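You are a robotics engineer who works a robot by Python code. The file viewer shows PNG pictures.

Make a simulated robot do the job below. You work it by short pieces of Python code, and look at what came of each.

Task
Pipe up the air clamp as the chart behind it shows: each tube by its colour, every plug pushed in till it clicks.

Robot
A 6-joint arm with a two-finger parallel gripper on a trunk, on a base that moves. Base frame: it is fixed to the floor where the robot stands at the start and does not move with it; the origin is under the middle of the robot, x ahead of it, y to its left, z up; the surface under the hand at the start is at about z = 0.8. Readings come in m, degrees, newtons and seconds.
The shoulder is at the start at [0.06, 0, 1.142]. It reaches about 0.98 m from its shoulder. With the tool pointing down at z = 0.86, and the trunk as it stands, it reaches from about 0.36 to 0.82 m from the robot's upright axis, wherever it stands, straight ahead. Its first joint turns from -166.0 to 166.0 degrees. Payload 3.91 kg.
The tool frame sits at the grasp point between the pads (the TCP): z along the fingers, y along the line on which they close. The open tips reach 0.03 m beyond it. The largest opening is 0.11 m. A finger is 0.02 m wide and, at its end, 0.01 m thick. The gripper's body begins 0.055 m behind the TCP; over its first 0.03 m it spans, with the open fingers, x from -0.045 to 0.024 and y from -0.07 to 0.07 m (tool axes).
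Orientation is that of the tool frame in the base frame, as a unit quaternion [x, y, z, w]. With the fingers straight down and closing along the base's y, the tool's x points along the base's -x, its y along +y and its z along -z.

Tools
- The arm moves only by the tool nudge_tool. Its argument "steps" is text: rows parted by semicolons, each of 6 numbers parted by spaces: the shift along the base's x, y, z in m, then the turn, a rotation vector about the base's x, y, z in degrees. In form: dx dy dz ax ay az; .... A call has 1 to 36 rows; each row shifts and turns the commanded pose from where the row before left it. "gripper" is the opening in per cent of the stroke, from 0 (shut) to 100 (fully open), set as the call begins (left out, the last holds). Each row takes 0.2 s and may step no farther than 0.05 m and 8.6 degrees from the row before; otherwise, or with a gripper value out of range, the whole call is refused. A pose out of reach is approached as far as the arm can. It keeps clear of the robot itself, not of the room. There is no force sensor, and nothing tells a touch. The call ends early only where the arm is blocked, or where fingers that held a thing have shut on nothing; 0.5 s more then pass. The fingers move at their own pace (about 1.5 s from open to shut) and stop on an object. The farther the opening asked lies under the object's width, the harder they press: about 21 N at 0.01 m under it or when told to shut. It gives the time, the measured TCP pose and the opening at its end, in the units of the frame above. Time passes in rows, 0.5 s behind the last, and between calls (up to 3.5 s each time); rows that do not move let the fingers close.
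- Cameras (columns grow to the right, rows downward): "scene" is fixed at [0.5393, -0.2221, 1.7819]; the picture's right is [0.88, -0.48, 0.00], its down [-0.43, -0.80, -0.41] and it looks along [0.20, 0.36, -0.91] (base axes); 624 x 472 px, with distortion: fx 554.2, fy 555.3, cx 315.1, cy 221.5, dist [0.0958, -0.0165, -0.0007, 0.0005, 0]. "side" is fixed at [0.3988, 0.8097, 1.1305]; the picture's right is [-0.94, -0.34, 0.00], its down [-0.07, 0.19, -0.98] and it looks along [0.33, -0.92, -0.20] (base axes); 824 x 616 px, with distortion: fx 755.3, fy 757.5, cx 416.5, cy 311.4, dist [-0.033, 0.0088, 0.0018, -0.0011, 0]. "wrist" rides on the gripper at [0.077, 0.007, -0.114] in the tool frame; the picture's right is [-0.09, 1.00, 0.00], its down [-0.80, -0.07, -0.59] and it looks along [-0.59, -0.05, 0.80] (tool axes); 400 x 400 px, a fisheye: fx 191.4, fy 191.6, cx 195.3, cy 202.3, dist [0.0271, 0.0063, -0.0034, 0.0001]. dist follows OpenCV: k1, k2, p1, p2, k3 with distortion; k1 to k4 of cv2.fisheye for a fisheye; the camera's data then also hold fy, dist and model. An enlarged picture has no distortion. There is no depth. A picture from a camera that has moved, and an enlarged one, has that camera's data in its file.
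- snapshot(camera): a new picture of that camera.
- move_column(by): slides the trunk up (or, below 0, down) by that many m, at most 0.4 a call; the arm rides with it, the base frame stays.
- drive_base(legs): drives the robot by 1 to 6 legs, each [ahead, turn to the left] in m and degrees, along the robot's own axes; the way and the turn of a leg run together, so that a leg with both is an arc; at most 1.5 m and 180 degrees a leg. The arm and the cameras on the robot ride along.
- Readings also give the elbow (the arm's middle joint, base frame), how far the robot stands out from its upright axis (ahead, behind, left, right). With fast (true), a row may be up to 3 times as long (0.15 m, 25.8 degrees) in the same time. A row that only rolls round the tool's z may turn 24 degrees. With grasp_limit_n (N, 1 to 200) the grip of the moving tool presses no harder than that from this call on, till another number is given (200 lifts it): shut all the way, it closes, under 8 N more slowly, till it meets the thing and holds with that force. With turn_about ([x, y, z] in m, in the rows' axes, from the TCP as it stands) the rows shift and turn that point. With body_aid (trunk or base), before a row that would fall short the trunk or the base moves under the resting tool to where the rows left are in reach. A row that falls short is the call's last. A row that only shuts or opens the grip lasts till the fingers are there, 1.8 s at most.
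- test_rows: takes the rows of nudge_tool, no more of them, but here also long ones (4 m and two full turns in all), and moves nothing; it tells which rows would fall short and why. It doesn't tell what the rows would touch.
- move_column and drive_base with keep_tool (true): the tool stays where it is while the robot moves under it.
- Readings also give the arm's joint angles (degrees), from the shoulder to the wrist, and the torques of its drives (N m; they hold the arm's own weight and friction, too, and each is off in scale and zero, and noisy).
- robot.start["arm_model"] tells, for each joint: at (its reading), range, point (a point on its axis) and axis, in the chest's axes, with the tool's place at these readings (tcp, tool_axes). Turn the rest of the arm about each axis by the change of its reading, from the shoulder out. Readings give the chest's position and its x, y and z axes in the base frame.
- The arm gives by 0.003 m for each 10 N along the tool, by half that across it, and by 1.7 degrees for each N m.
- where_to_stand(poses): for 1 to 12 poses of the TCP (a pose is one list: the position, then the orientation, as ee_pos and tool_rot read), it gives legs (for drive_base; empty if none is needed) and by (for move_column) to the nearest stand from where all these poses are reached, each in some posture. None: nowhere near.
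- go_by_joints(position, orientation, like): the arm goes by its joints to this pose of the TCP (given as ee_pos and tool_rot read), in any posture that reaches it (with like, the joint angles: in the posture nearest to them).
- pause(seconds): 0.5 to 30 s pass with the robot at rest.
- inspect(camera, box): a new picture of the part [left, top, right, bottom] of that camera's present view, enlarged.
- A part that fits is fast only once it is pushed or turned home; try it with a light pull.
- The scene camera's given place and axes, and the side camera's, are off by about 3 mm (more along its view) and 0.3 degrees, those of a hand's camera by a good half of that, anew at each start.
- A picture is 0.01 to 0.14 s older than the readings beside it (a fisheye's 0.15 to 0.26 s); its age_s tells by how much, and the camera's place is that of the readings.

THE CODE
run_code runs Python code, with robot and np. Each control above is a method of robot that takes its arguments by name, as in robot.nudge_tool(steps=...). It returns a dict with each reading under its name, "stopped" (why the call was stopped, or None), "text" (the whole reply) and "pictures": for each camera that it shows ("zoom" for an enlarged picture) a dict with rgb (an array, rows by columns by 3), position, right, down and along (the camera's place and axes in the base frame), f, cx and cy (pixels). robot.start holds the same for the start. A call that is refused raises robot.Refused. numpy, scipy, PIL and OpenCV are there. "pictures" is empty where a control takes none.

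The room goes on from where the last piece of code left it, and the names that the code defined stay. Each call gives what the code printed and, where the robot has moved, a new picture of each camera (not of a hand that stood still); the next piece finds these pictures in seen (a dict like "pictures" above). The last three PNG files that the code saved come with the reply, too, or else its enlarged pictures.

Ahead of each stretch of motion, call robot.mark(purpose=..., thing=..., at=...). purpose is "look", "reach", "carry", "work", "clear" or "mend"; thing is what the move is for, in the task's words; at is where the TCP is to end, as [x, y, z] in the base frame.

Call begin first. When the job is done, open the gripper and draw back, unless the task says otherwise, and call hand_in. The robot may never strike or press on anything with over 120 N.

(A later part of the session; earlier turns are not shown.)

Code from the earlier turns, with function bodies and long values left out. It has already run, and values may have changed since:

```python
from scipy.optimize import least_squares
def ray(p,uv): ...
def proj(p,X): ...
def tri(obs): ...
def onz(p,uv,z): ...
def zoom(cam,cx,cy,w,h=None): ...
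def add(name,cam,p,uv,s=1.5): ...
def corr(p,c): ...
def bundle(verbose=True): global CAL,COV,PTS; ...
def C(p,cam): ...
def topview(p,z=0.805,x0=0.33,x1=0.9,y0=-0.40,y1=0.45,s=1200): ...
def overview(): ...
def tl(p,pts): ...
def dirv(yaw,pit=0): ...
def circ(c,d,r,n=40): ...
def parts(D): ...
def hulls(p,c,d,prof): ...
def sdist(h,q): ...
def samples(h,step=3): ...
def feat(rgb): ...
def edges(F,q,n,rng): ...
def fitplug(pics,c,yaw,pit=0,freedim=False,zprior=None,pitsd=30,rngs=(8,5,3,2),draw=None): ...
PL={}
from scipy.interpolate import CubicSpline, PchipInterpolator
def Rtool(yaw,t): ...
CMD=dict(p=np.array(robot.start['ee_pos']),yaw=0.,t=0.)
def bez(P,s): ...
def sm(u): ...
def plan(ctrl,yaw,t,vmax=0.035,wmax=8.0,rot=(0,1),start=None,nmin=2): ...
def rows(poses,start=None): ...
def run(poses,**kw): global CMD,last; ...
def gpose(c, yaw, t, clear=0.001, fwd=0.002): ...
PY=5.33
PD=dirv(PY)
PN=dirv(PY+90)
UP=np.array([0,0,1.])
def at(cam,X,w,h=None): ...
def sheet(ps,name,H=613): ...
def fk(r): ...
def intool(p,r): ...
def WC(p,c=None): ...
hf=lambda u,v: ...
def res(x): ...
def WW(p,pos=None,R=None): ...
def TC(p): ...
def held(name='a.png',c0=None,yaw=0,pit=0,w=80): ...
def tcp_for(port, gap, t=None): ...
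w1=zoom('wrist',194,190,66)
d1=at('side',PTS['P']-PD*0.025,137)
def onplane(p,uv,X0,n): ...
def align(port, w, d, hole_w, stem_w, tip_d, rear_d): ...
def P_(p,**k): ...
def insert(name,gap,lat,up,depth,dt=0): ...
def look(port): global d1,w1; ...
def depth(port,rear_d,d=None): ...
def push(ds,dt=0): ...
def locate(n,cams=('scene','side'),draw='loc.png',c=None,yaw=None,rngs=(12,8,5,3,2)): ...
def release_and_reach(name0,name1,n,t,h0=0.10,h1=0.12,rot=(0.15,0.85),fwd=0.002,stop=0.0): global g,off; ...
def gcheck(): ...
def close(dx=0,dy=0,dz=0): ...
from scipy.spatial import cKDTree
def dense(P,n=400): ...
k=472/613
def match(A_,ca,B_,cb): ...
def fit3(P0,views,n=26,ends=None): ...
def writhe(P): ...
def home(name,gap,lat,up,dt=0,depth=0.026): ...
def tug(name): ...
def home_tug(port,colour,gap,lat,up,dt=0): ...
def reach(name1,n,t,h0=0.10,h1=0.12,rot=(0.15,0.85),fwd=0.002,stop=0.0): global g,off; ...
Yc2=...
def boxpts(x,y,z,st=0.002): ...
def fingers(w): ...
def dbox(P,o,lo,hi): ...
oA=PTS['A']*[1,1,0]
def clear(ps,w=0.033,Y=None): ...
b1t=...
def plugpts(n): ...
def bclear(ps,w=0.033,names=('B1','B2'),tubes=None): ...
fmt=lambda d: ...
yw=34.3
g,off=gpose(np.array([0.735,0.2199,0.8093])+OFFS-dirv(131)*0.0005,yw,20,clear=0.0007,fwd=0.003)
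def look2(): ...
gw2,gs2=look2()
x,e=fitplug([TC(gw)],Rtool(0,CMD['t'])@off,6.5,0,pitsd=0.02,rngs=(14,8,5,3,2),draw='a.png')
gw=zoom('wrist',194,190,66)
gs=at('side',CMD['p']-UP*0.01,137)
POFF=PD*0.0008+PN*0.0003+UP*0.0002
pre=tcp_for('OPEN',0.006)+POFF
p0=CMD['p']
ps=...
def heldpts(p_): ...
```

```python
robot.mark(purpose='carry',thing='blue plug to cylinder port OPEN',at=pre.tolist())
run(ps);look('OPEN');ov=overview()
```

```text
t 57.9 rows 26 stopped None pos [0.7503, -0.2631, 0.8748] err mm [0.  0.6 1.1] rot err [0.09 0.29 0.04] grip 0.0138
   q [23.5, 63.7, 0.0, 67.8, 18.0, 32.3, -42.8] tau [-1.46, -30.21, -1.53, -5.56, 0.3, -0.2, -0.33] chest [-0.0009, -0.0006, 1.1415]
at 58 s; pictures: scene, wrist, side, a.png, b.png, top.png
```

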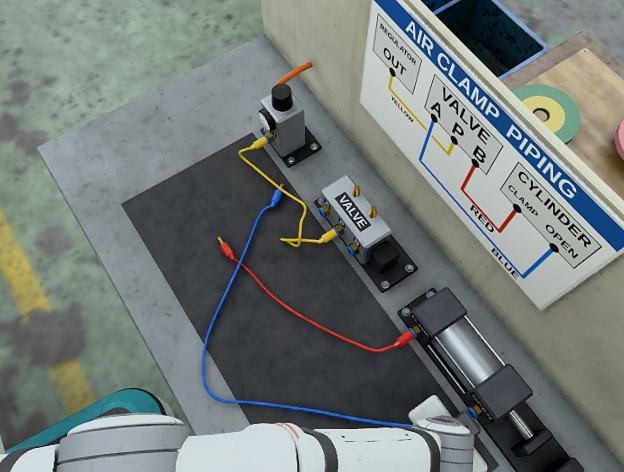

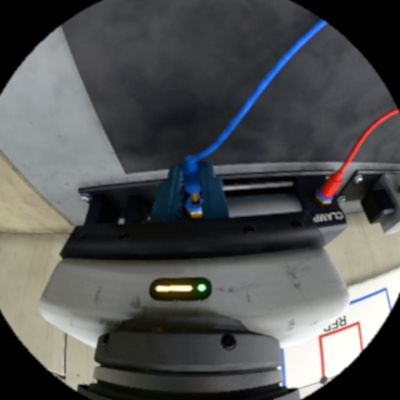

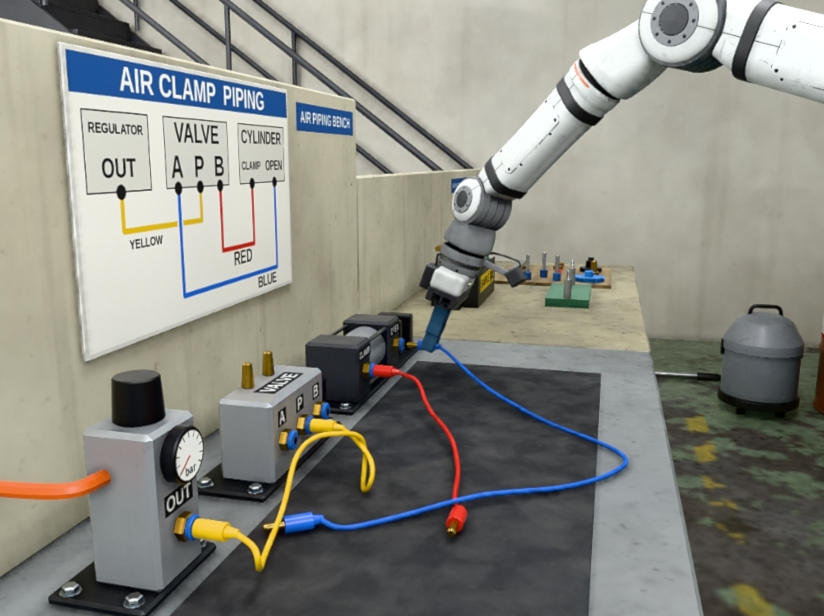

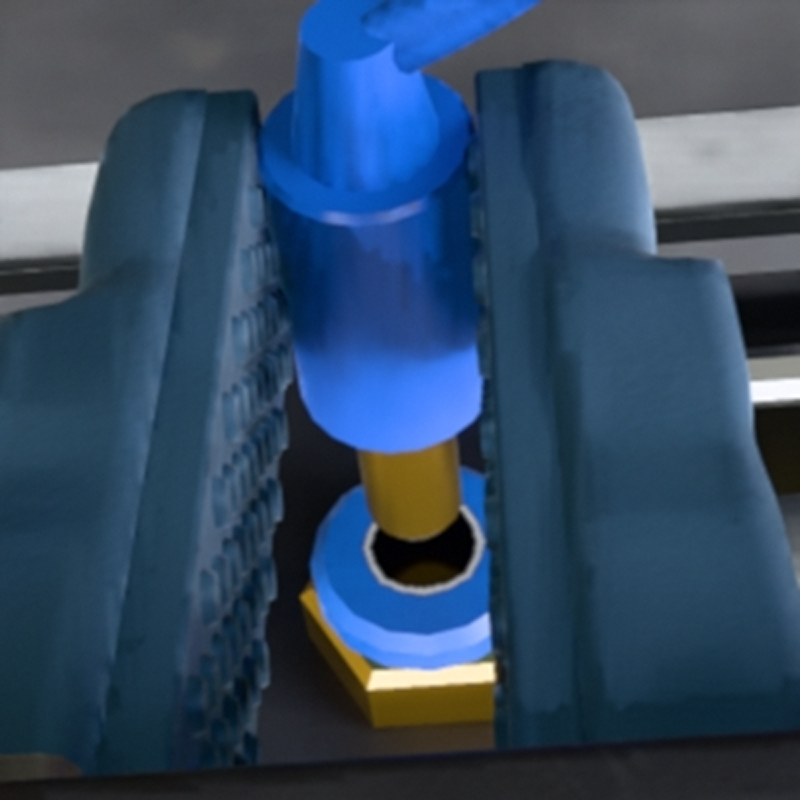

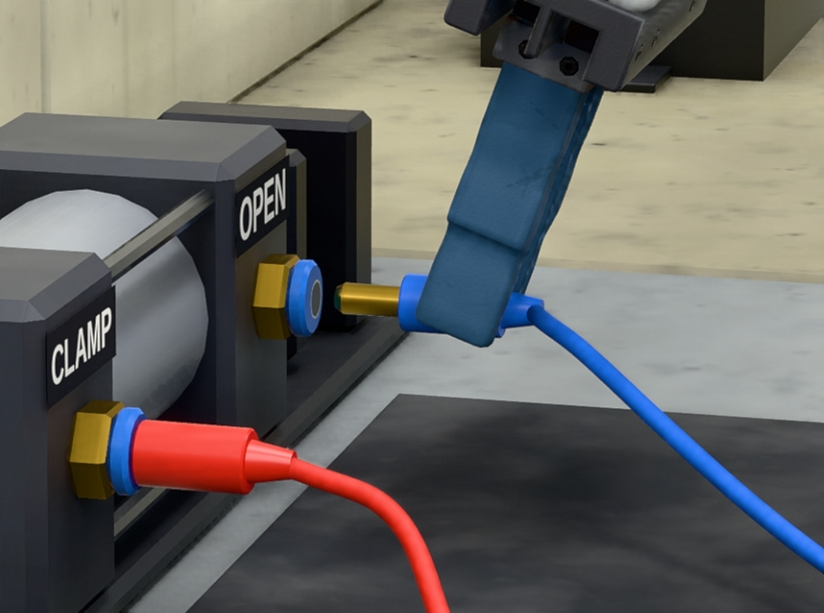

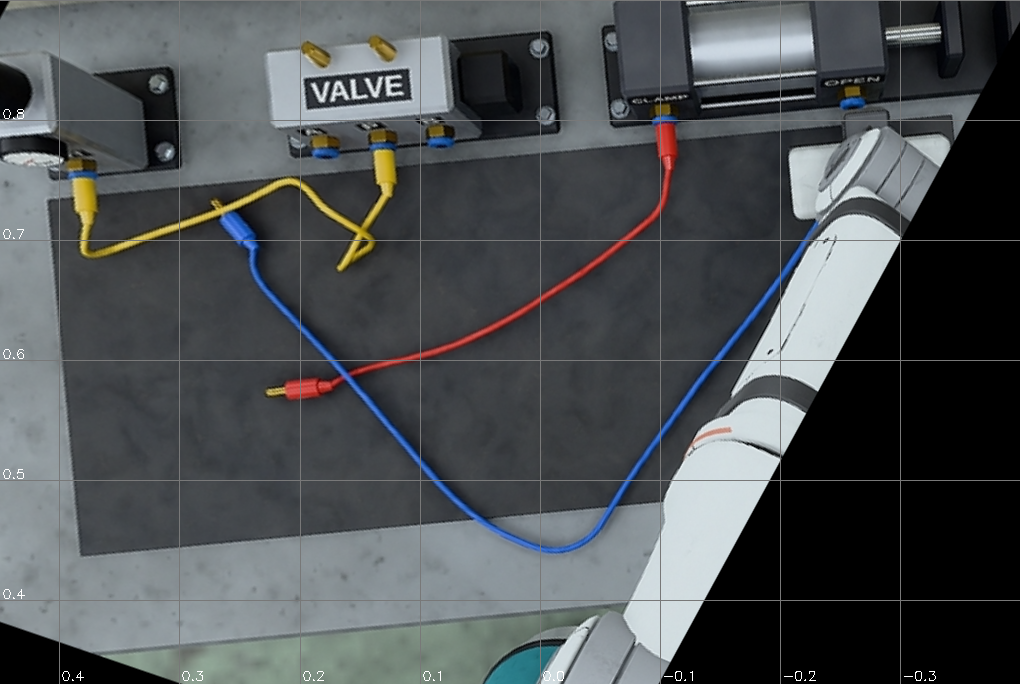

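```python
a=align('OPEN',w1,d1,(424,545),(413.5,500),(337,298),(541,311))
```

```text
gap 5.61 left -0.27 up 0.69 pitch -0.15 len 53.9 stem [ 42.8974  -0.3342 -24.982 ] hole [ 50.7801  -0.0657 -25.6706] hole px [[315.7292 299.4361]]
at 58 s; pictures: al.png
```

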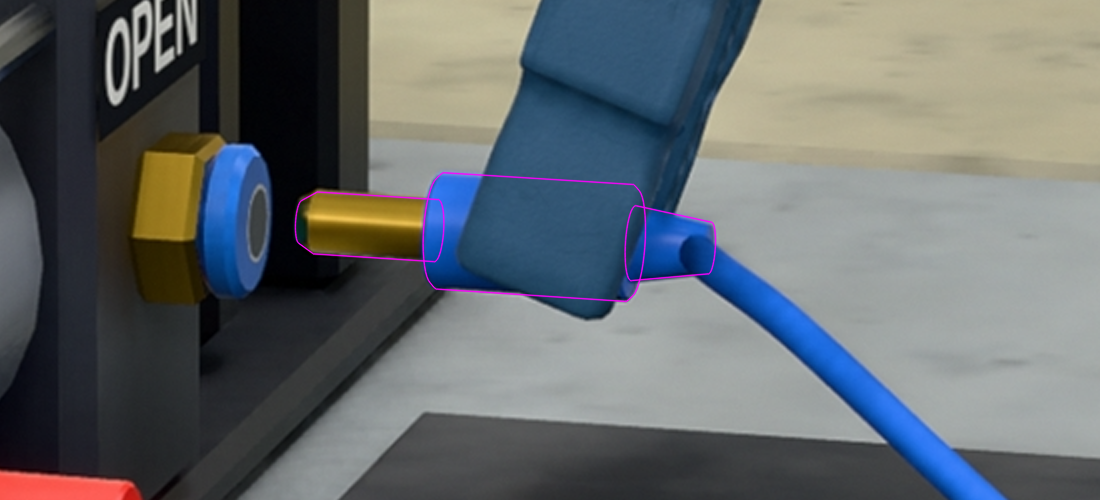

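```python
res_OP=home_tug('OPEN','blue',0.0057,-0.0003,0.0008)
ov=overview()
```

```text
t 59.8 rows 8 stopped None pos [0.7746, -0.2613, 0.8739] err mm [-6.8 -0.8  1.3] rot err [0.13 0.96 0.06] grip 0.0138
   q [22.5, 67.3, 0.0, 60.3, 16.1, 35.9, -39.7] tau [-7.55, -34.38, -1.51, -11.32, 1.45, -3.32, -0.24] chest [-0.0021, -0.0008, 1.141]
lag 0.006869714068183777
t 60.5 rows 2 stopped None pos [0.7743, -0.261, 0.8736] err mm [2.6 0.4 0.8] rot err [-0.09 -0.42 -0.11] grip 0.0138
   q [22.6, 66.4, 0.0, 62.0, 16.6, 34.4, -40.2] tau [0.8, -28.98, -1.48, -3.26, -0.31, 1.47, -0.28] chest [0.0017, 0.0002, 1.1419]
at 61 s; pictures: scene, wrist, side, a.png, b.png, top.png
```

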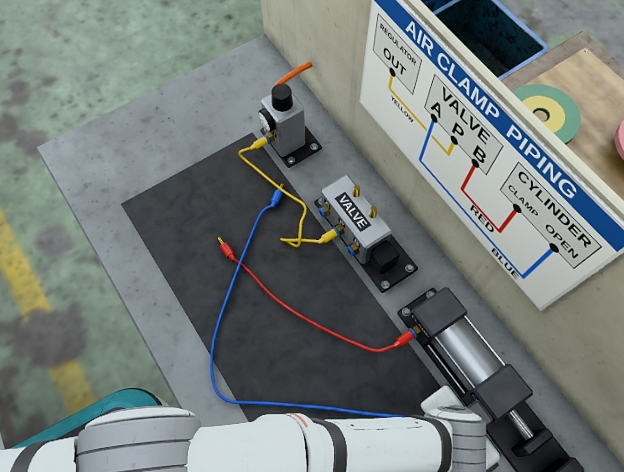

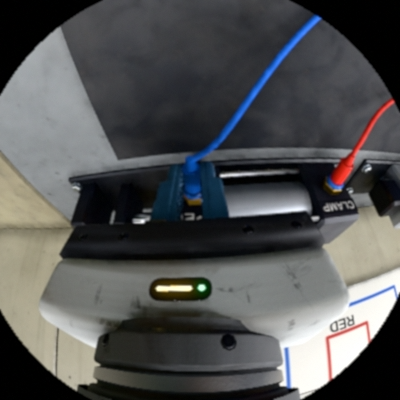

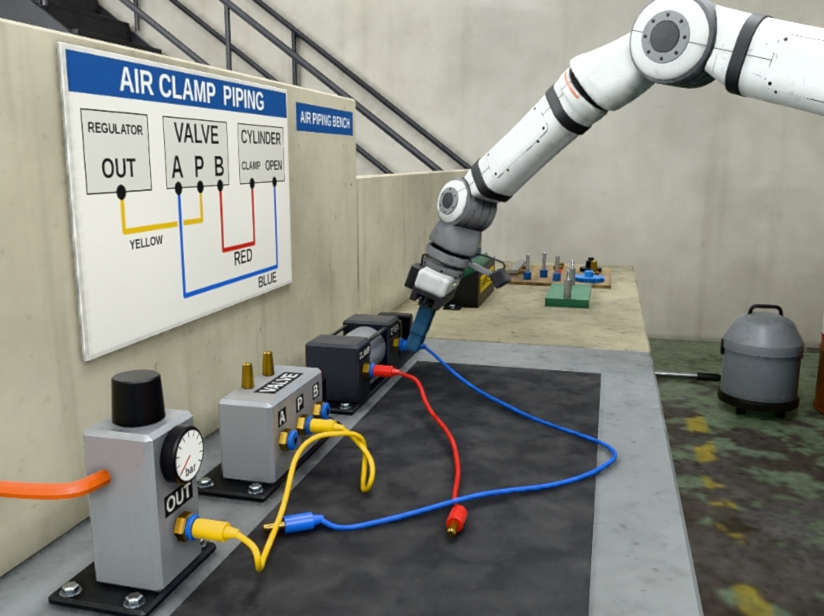

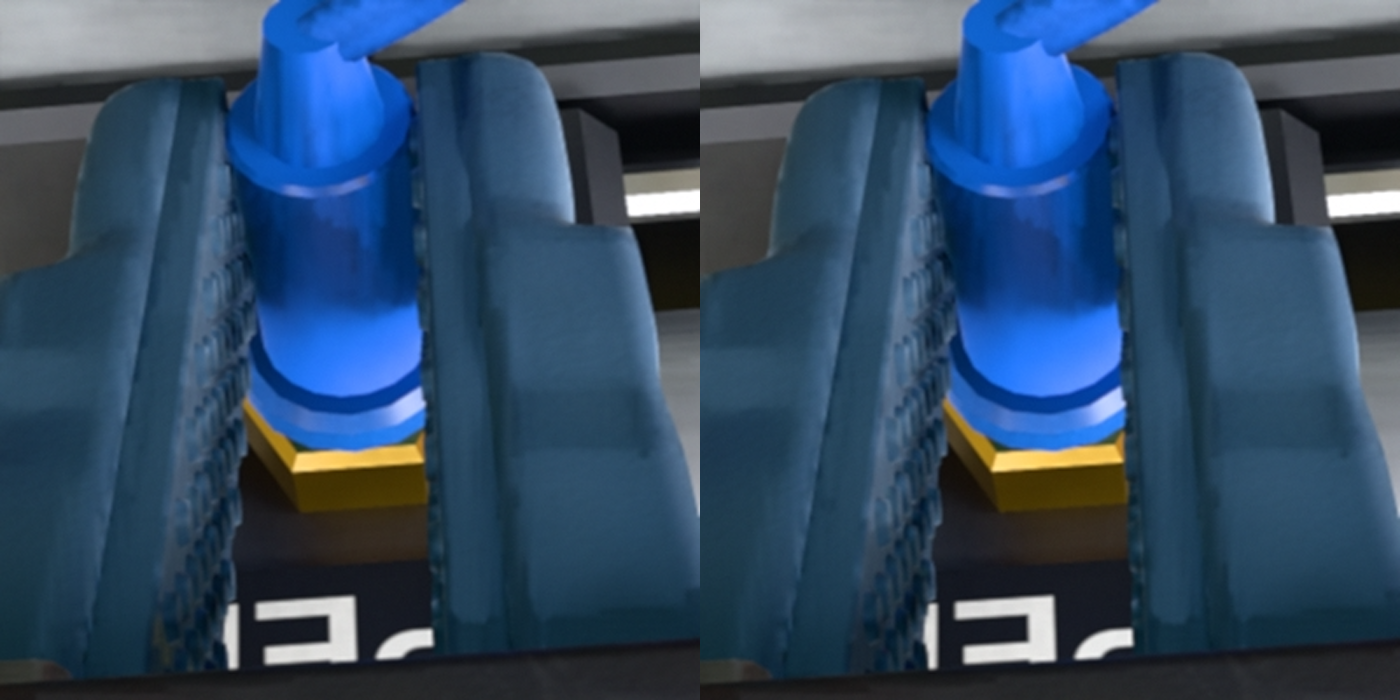

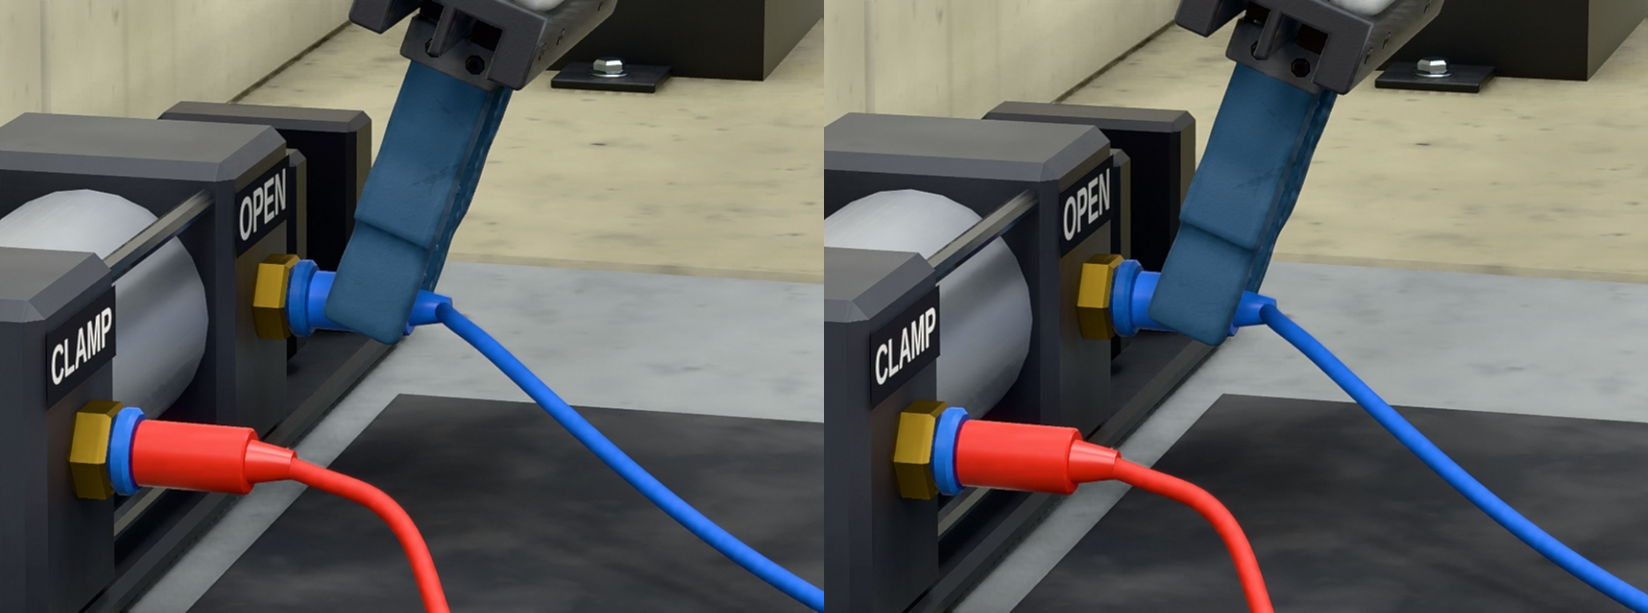

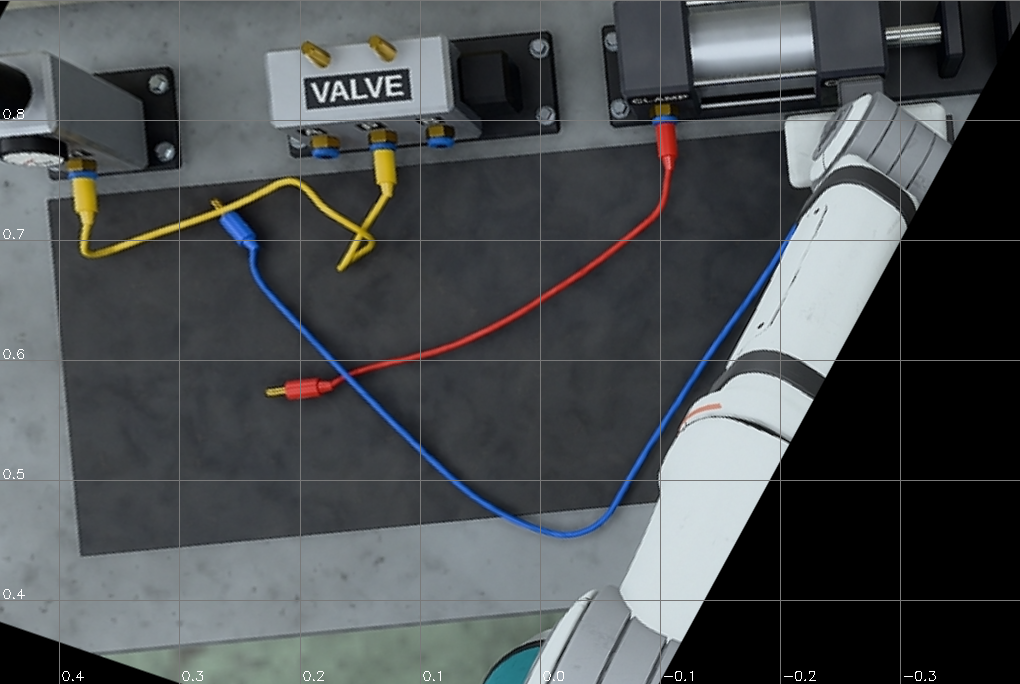

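```python
ya3=zoom('scene',280,205,170);yb3=zoom('side',320,490,260);sheet([ya3,yb3],'a.png')
x,e=locate('B1',rngs=(5,3,2));PL['B1']=x
```

```text
B1 [709.5  249.28 809.29  40.93  -0.17] 0.28 was [709.58 249.15 809.26  40.92  -0.16]
at 61 s; pictures: a.png, loc.png
```

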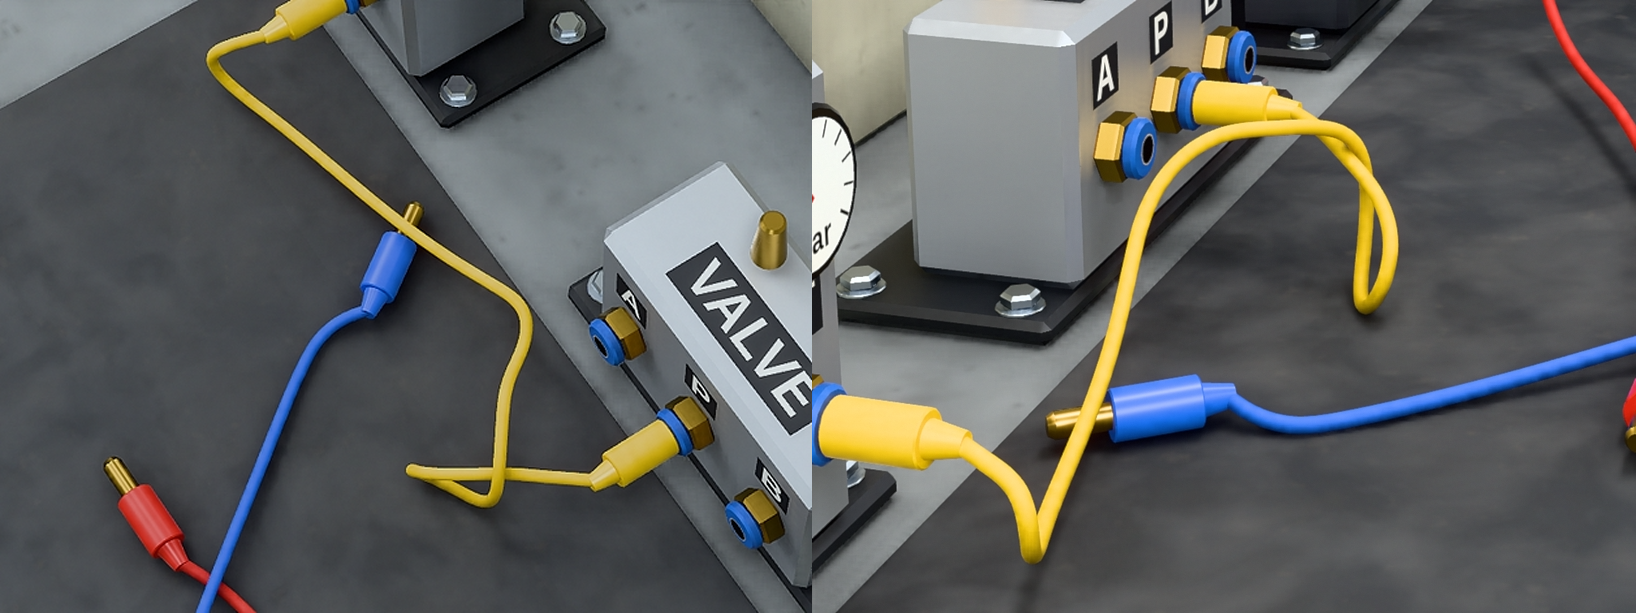

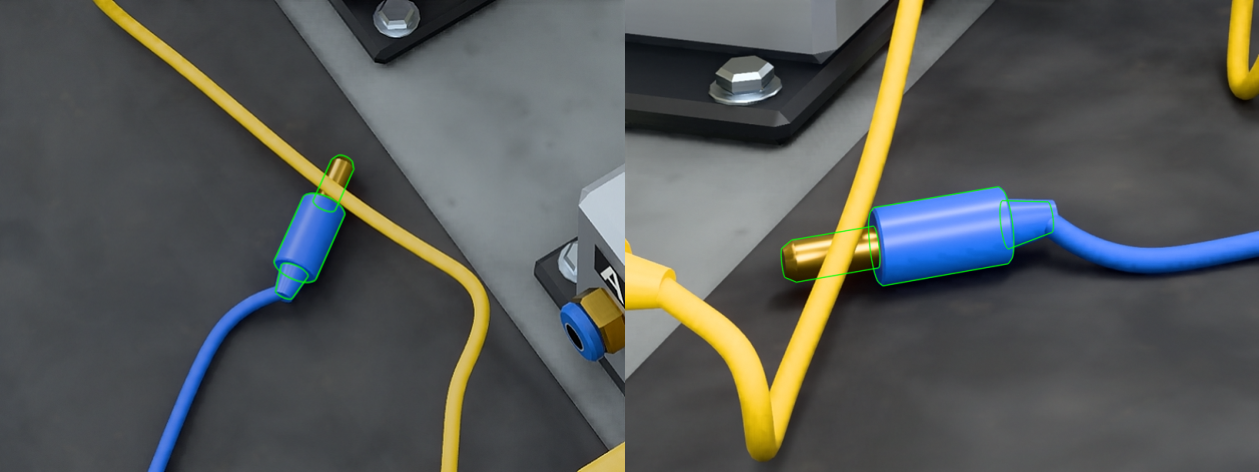

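```python
cs3=dense(np.array([(264,36),(225,47),(212,62),(222,82),(280,125),(340,174),(400,222),(450,257),(495,285),(520,306),(526,335),(508,385),(501,430),(499,470),(495,495),(485,501),(455,488),(425,478),(411,471),(425,471),(460,475),(510,475),(560,480),(594,483)])*k)
cd3=dense(np.array([(969,446),(1000,465),(1022,500),(1028,540),(1034,556),(1051,510),(1078,445),(1100,385),(1118,315),(1137,235),(1158,185),(1200,147),(1260,129),(1320,127),(1355,143),(1367,175),(1363,240),(1361,290),(1368,308),(1386,280),(1391,235),(1379,195),(1355,163),(1328,136),(1298,107)])-[812,0])
def fit3s(P0,views,n=26,sm_=600):
    P0=dense(P0,n);t=np.linspace(0,1,n);Bm=CubicSpline(t,np.eye(n))(np.linspace(0,1,700))
    def res(x):
        Q=x.reshape(-1,3);P=Bm@Q;r=[]
        for p,c in views:
            uv=proj(p,P);d,i=cKDTree(uv).query(c[::4]);i=np.clip(i,0,len(uv)-2);e=uv[i+1]-uv[i];e/=np.linalg.norm(e,axis=1)[:,None]+1e-9
            v=c[::4]-uv[i];r+=list(v[:,0]*e[:,1]-v[:,1]*e[:,0])+list(0.3*(v*e).sum(1))
        r+=list((np.diff(Q,2,axis=0)*sm_).ravel());l=np.linalg.norm(np.diff(Q,axis=0),axis=1);r+=list((l-l.mean())*600)
        r+=list((Q[0]-P0[0])*3000)+list((Q[-1]-P0[-1])*3000)+list(((Q-P0)*60).ravel())
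        return np.array(r)
    s=least_squares(res,P0.ravel(),x_scale=.001,max_nfev=60);return Bm@s.x.reshape(-1,3)
Yc3=fit3s(Yc2[::23],[(C(ya3,'scene'),cs3),(C(yb3,'side'),cd3)]);print(Yc3[::28])
T1=7
g_,o_=gpose(PL['B1'][:3]/1000,40.9,T1,clear=0.0007,fwd=0.002)
for dlt,yy in [((.05,.018,.08),28),((.05,.018,.04),28),((.05,.018,.02),28),((.048,.018,.010),28),((.044,.018,.008),28),((.03,.017,.005),32),((.015,.011,.002),38),((0,0,0),40.9)]:
    p_=dict(p=g_+dlt,yaw=yy,t=T1);print(dlt,yy,fmt(clear(p_,0.03,Yc3)),fmt(bclear(p_,0.03,('B1',),[b1t])))
```

```text
[[0.7055 0.35   0.8481]
 [0.688  0.3558 0.8418]
 [0.6846 0.3566 0.8287]
 [0.6887 0.3458 0.8207]
 [0.6969 0.3286 0.8185]
 [0.7045 0.3091 0.8188]
 [0.7102 0.2887 0.82  ]
 [0.7164 0.269  0.8227]
 [0.7232 0.25   0.8257]
 [0.73   0.2317 0.8296]
 [0.7361 0.2141 0.836 ]
 [0.74   0.1975 0.8447]
 [0.7383 0.1812 0.8537]
 [0.7282 0.1664 0.8592]
 [0.7145 0.1528 0.8598]
 [0.7044 0.1382 0.8551]
 [0.6978 0.1284 0.8441]
 [0.6948 0.1302 0.828 ]
 [0.6933 0.1393 0.8128]
 [0.6875 0.1517 0.8045]
 [0.6792 0.1598 0.808 ]
 [0.675  0.1583 0.8213]
 [0.6798 0.1493 0.8334]
 [0.6922 0.1379 0.841 ]
 [0.7082 0.1262 0.8457]]
(0.05, 0.018, 0.08) 28 valve=51.1 reg=28.9 yL=61.8 yR=55.7 yB=109.3 zmin=0.8825 plugs=69.5 tubes=94.8
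(0.05, 0.018, 0.04) 28 valve=31.2 reg=3.1 yL=29.7 yR=31.1 yB=71.7 zmin=0.8425 plugs=30.7 tubes=69.5
(0.05, 0.018, 0.02) 28 valve=11.9 reg=3.1 yL=22.2 yR=27.2 yB=53.6 zmin=0.8225 plugs=13.8 tubes=62.7
(0.048, 0.018, 0.01) 28 valve=5.4 reg=4.8 yL=19.1 yR=24.1 yB=44.0 zmin=0.8125 plugs=8.6 tubes=59.7
(0.044, 0.018, 0.008) 28 valve=7.0 reg=8.4 yL=15.1 yR=20.2 yB=40.5 zmin=0.8105 plugs=5.4 tubes=56.5
(0.03, 0.017, 0.005) 32 valve=12.1 reg=24.5 yL=-0.3 yR=7.7 yB=34.4 zmin=0.8075 plugs=3.8 tubes=43.7
(0.015, 0.011, 0.002) 38 valve=15.1 reg=29.2 yL=-1.8 yR=-2.0 yB=28.7 zmin=0.8045 plugs=6.0 tubes=29.2
(0, 0, 0) 40.9 valve=16.3 reg=45.7 yL=9.6 yR=-1.9 yB=23.2 zmin=0.8025 plugs=7.5 tubes=13.4
at 61 s; pictures: none, as the robot has not moved
```

```python
T1=10
g_,o_=gpose(PL['B1'][:3]/1000,40.9,T1,clear=0.0007,fwd=0.002)
best=[]
for yy in(15,22,29,36):
  for dy in(0,.005,.01,.015,.02):
    for dx in(.036,.04,.044,.048,.052):
        p_=dict(p=g_+[dx,dy,.012],yaw=yy,t=T1);c_=clear(p_,0.03,Yc3);b_=bclear(p_,0.03,('B1',),[b1t])
        best.append((min(c_['valve']/1.5,c_['reg']/1.5,c_['yL'],c_['yR'],b_['plugs']*2),yy,dx,dy,fmt(c_),fmt(b_)))
for b in sorted(best,reverse=True)[:10]: print(b)
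```

```text
(np.float64(8.933333333333334), 22, 0.036, 0.02, 'valve=14.3 reg=13.4 yL=11.1 yR=11.9 yB=37.4 zmin=0.8145', 'plugs=5.4 tubes=48.6')
(np.float64(8.2), 29, 0.036, 0.02, 'valve=12.9 reg=19.7 yL=8.2 yR=13.9 yB=39.3 zmin=0.8145', 'plugs=4.5 tubes=50.5')
(np.float64(7.266666666666667), 29, 0.04, 0.02, 'valve=10.9 reg=16.2 yL=12.0 yR=17.5 yB=40.6 zmin=0.8145', 'plugs=4.8 tubes=54.3')
(np.float64(6.533333333333334), 22, 0.04, 0.02, 'valve=12.7 reg=9.8 yL=14.9 yR=15.5 yB=37.9 zmin=0.8145', 'plugs=6.5 tubes=52.4')
(np.float64(5.866666666666667), 29, 0.044, 0.02, 'valve=8.8 reg=12.7 yL=15.6 yR=21.2 yB=42.1 zmin=0.8145', 'plugs=7.2 tubes=58.1')
(np.float64(5.8), 22, 0.04, 0.015, 'valve=9.0 reg=11.6 yL=13.3 yR=13.7 yB=36.8 zmin=0.8145', 'plugs=2.9 tubes=51.2')
(np.float64(5.4), 36, 0.036, 0.02, 'valve=10.4 reg=23.4 yL=5.4 yR=15.8 yB=42.8 zmin=0.8145', 'plugs=4.2 tubes=50.7')
(np.float64(5.333333333333333), 36, 0.04, 0.02, 'valve=8.0 reg=22.1 yL=9.1 yR=19.5 yB=44.3 zmin=0.8145', 'plugs=3.1 tubes=53.4')
(np.float64(5.0), 22, 0.044, 0.015, 'valve=7.5 reg=7.9 yL=17.0 yR=17.3 yB=37.8 zmin=0.8145', 'plugs=5.8 tubes=55.1')
(np.float64(4.8), 15, 0.036, 0.015, 'valve=11.2 reg=8.1 yL=11.8 yR=7.1 yB=36.0 zmin=0.8145', 'plugs=2.4 tubes=45.5')
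at 61 s; pictures: none, as the robot has not moved
```

```python
OFFS=np.array([0.0007,0.0003,-0.0003])
g,off=gpose(PL['B1'][:3]/1000+OFFS,40.9,10,clear=0.0007,fwd=0.002)
W=g+[0.034,0.0225,0.008];back=-Rtool(CMD['yaw'],CMD['t'])[:,2]
ps=plan([CMD['p']+back*0.07,CMD['p']+back*0.12,W+[-0.02,-0.01,0.18],W+[0,0,0.12],W+[0,0,0.06],W],25,10,vmax=0.045,rot=(0.15,0.75))
cl=[clear(p_,0.030,Yc3) for p_ in ps];print({k_:min(c_[k_] for c_ in cl) for k_ in cl[0]},fmt(bclear(ps[-1],0.03,('B1',),[b1t])))
print(np.array([p_['p'] for p_ in ps[-10:]]))
assert min(min(c_['yL'],c_['yR'],c_['yB'],c_['valve']-4,c_['reg']-4) for c_ in cl)>6
robot.mark(purpose='clear',thing='blue plug in cylinder port OPEN',at=CMD['p'].tolist())
run([dict(CMD)],gripper=27)
robot.mark(purpose='reach',thing='blue tube, second plug',at=g.tolist())
run(ps)
gw3,gs3=look2()
```

```text
{'valve': np.float64(15.7), 'reg': np.float64(16.2), 'yL': np.float64(8.8), 'yR': np.float64(12.0), 'yB': np.float64(34.5), 'zmin': np.float64(0.8102)} plugs=6.6 tubes=48.3
[[0.7324 0.1072 0.973 ]
 [0.7327 0.1494 0.9675]
 [0.7336 0.1887 0.9585]
 [0.735  0.2233 0.9445]
 [0.7368 0.2497 0.924 ]
 [0.7384 0.2634 0.8986]
 [0.7391 0.2673 0.8749]
 [0.7394 0.2679 0.8569]
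 [0.7394 0.2679 0.8455]
 [0.7394 0.2679 0.8416]]
t 61.4 rows 1 stopped None pos [0.7708, -0.2599, 0.8738] err mm [-0.9  1.5  1. ] rot err [0.1  0.06 0.04] grip 0.0298
   q [22.7, 66.5, 0.0, 62.1, 16.4, 34.9, -40.2] tau [-1.06, -30.82, -1.6, -5.91, 0.22, -0.04, -0.26] chest [0.0008, 0.0, 1.1417]
t 66.0 rows 22 stopped None pos [0.7391, 0.2674, 0.8417] err mm [-0.3 -0.5  0.1] rot err [ 0.1   0.15 -0.07] grip 0.0298
   q [-21.3, 68.8, 0.0, 61.0, 1.2, 40.2, -4.4] tau [-1.06, -31.14, -1.64, -5.37, 0.13, -0.09, -0.3] chest [0.001, 0.0001, 1.1417]
at 66 s; pictures: scene, wrist, side, a.png, b.png
```

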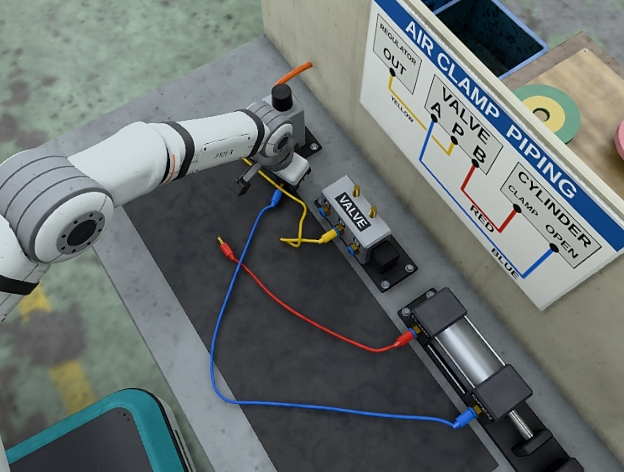

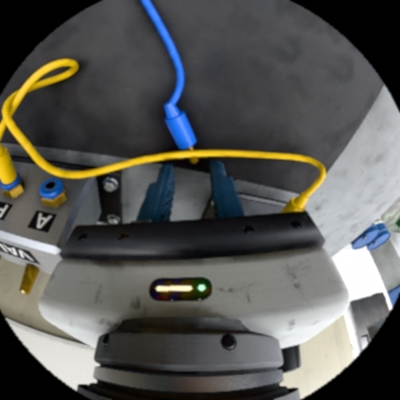

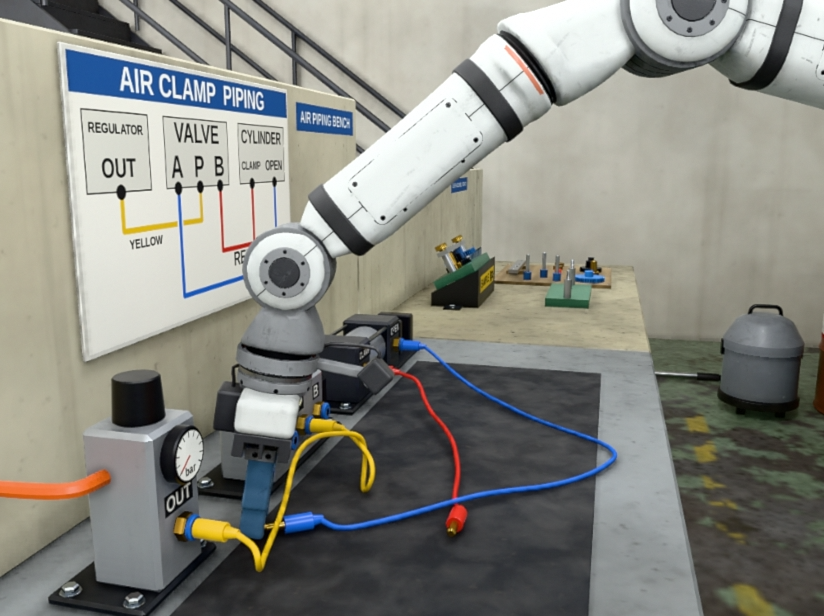

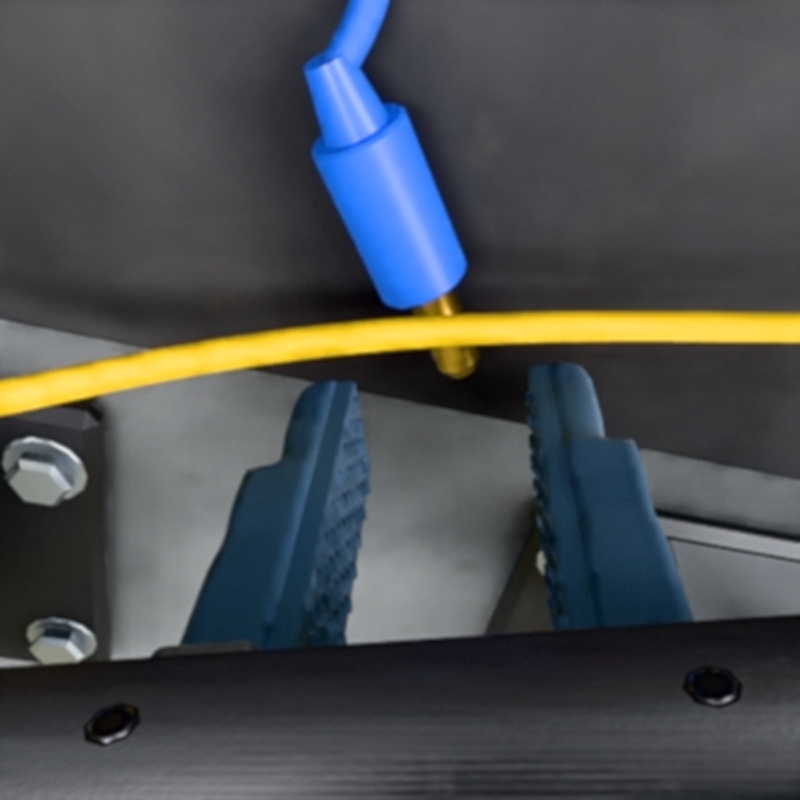

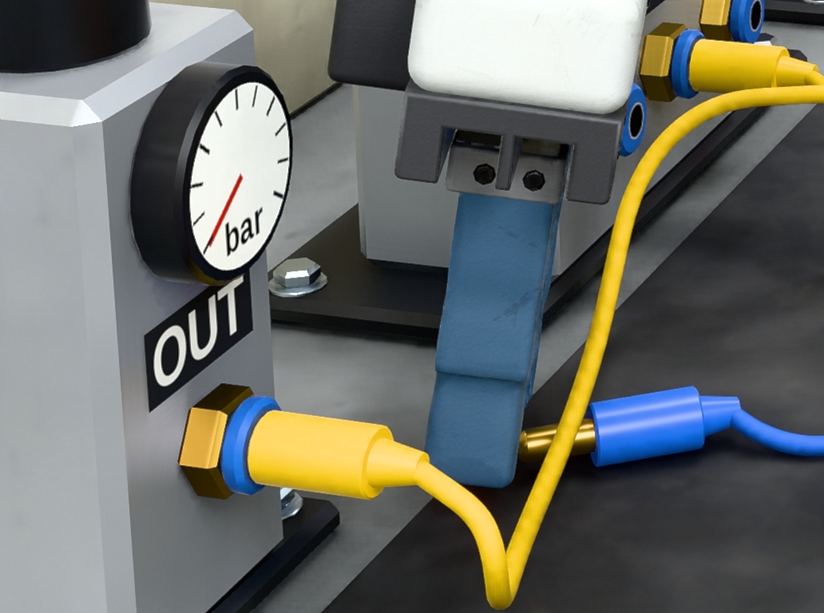

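```python
Ww=WW(gw3)
for q in((150,364),(320,341),(440,331),(560,327),(750,327)):
    o,d=ray(Ww,hf(*q));P=o+np.outer(np.linspace(.08,.2,400),d)
    e1=cKDTree(dense(cs3,3000)).query(proj(C(ya3,'scene'),P))[0];e2=cKDTree(dense(cd3,3000)).query(proj(C(yb3,'side'),P))[0];zz=P[np.argmin(e1**2+e2**2)];print(P[e1.argmin()],P[e2.argmin()])
    assert zz[2]>0.816
ps=plan([g+[0.012,0.009,0.009],g+[0.002,0.002,0.008],g],40.9,10,vmax=0.012,wmax=5,rot=(0.1,0.9))
print([fmt(bclear(p_,0.03,('B1',),[b1t])) for p_ in ps],min(min(clear(p_)['valve'],clear(p_)['reg']) for p_ in ps))
run(ps)
gw2,gs2=look2();sheet([gw2,gs2],'c.png')
gw=zoom('wrist',192,180,80)
x,e=fitplug([TC(gw)],Rtool(0,CMD['t'])@off,0,0,pitsd=0.02,rngs=(14,8,5,3,2),draw='a.png');print(x[:4],e,Rtool(0,10)@off*1e3)
```

```text
[0.7373 0.219  0.8267] [0.7358 0.2193 0.8286]
[0.7276 0.2429 0.8223] [0.7268 0.2428 0.8235]
[0.7212 0.2606 0.8199] [0.7203 0.2602 0.8214]
[0.7146 0.2786 0.8191] [0.7293 0.2882 0.7914]
[0.7054 0.3085 0.8172] [0.7111 0.316  0.8044]
['plugs=6.2 tubes=45.3', 'plugs=5.8 tubes=38.4', 'plugs=5.8 tubes=29.8', 'plugs=6.5 tubes=21.7', 'plugs=7.2 tubes=15.5', 'plugs=7.3 tubes=13.7'] 14.8
t 67.7 rows 6 stopped None pos [0.7046, 0.2445, 0.8344] err mm [-0.8 -0.9  0.8] rot err [-0.12 -0.08 -0.26] grip 0.0298
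   q [-19.9, 64.3, 0.0, 72.6, 6.2, 33.9, -25.7] tau [-0.35, -28.16, -1.53, -4.94, 0.05, 0.22, -0.33] chest [0.0009, 0.0001, 1.1417]
[  5.88    -0.5572 -24.1484  -0.2027] 0.2592587812052045 [  6.3628   0.     -24.5675]
at 68 s; pictures: scene, wrist, side, b.png, c.png, a.png
```

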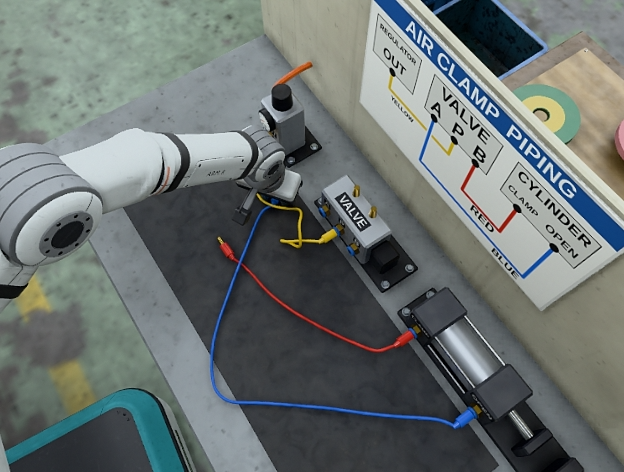

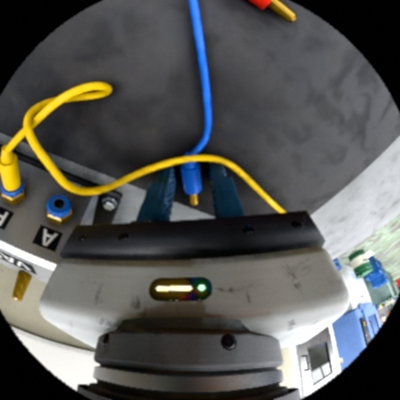

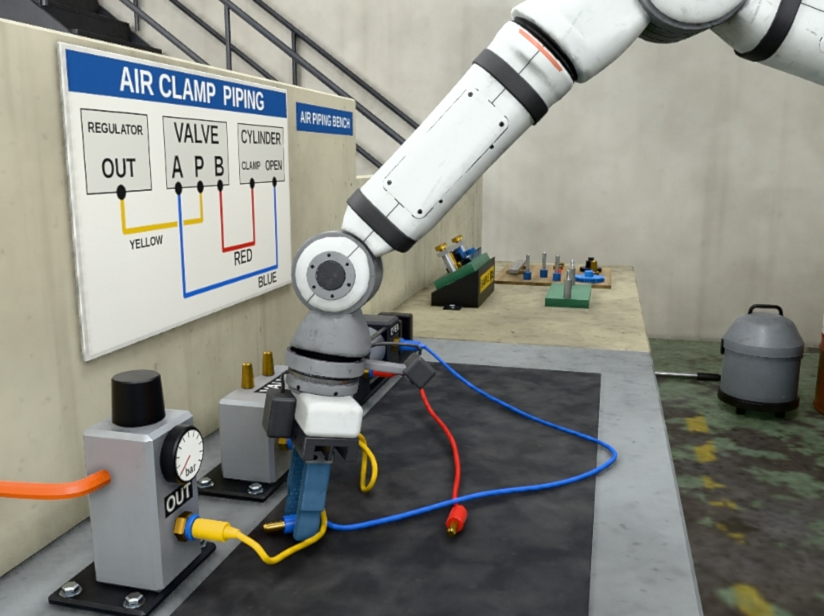

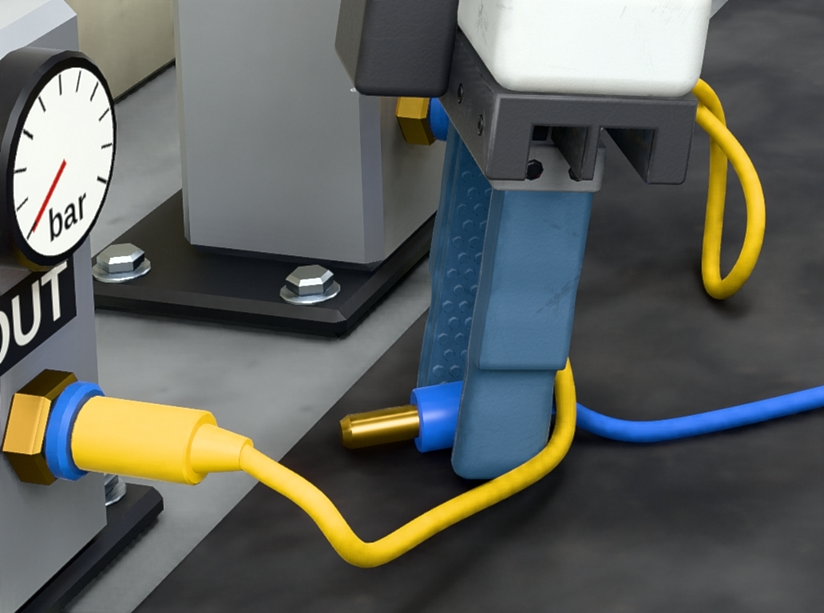

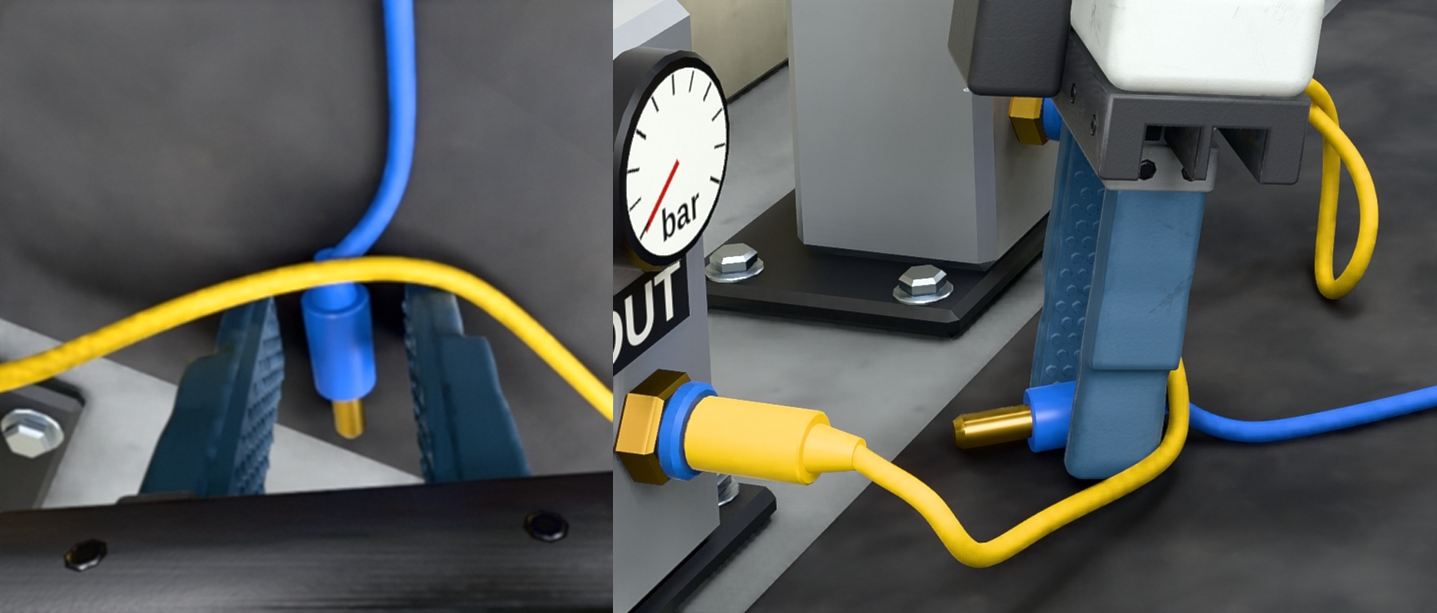

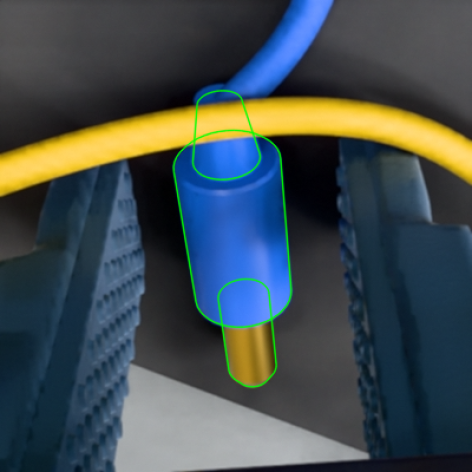

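```python
close()
POFF=PD*0.0006+PN*0.0009+UP*0.0003
pre=tcp_for('A',0.006)+POFF;p0=CMD['p']
ps=plan([p0+[0.012,0.0,0.02],[0.752,0.205,0.873],pre+[-0.006,0.018,0.001],pre],PY,10,vmax=0.016,wmax=6,rot=(0.1,0.9))
fit_=np.vstack([circ(PTS['A']+PD*s_,PD,r_,30) for s_,r_ in((0,.004),(0,.008),(.002,.01),(.005,.01),(.007,.0125),(.011,.0125),(.015,.0125))])
cc=[(round(dbox(heldpts(p_),oA,(.015,-.115,.8),(.073,.0245,.894))*1e3,1),round(cKDTree(fit_).query(heldpts(p_))[0].min()*1e3,1),clear(p_,0.015)['valve'],clear(p_,0.015)['reg']) for p_ in ps]
print(np.c_[np.array([p_['p'] for p_ in ps]),np.array(cc)])
assert np.min(cc)>5
run(ps);look('A');gw2=zoom('wrist',190,160,200);sheet([gw2,zoom('side',320,490,260)],'c.png')
```

```text
t 68.4 rows 1 stopped None pos [0.7048, 0.2444, 0.8344] err mm [-0.6 -1.   0.8] rot err [-0.17  0.02 -0.15] grip 0.0138
   q [-19.8, 64.4, 0.0, 72.6, 6.2, 34.0, -25.7] tau [-1.48, -28.58, -1.54, -4.59, 0.05, 0.08, -0.23] chest [0.0009, 0.0001, 1.1417]
[[ 0.7066  0.2453  0.8354 80.7    91.6    15.2    48.9   ]
 [ 0.7101  0.2439  0.8401 77.2    87.     12.     48.3   ]
 [ 0.7154  0.2397  0.8464 70.2    79.3    10.3    50.    ]
 [ 0.7211  0.2324  0.853  59.9    68.8    15.9    56.5   ]
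 [ 0.7258  0.222   0.8595 47.     56.     22.6    53.5   ]
 [ 0.7279  0.2096  0.8651 34.3    41.7    26.6    54.2   ]
 [ 0.7269  0.1965  0.8692 19.9    28.8    25.     60.9   ]
 [ 0.7236  0.1841  0.8719 11.4    15.9    30.8    70.4   ]
 [ 0.7197  0.1734  0.8732 15.8     5.8    36.8    80.1   ]
 [ 0.7169  0.1647  0.8735 19.6     4.6    41.2    88.5   ]
 [ 0.7164  0.1587  0.8734 20.7     5.7    42.5    94.3   ]
 [ 0.7168  0.1565  0.8733 20.4     5.4    42.2    96.3   ]]
Traceback (most recent call last):
  File "code47", line 8, in <module>
    assert np.min(cc)>5
           ^^^^^^^^^^^^
AssertionError
at 68 s; pictures: scene, wrist, side
```

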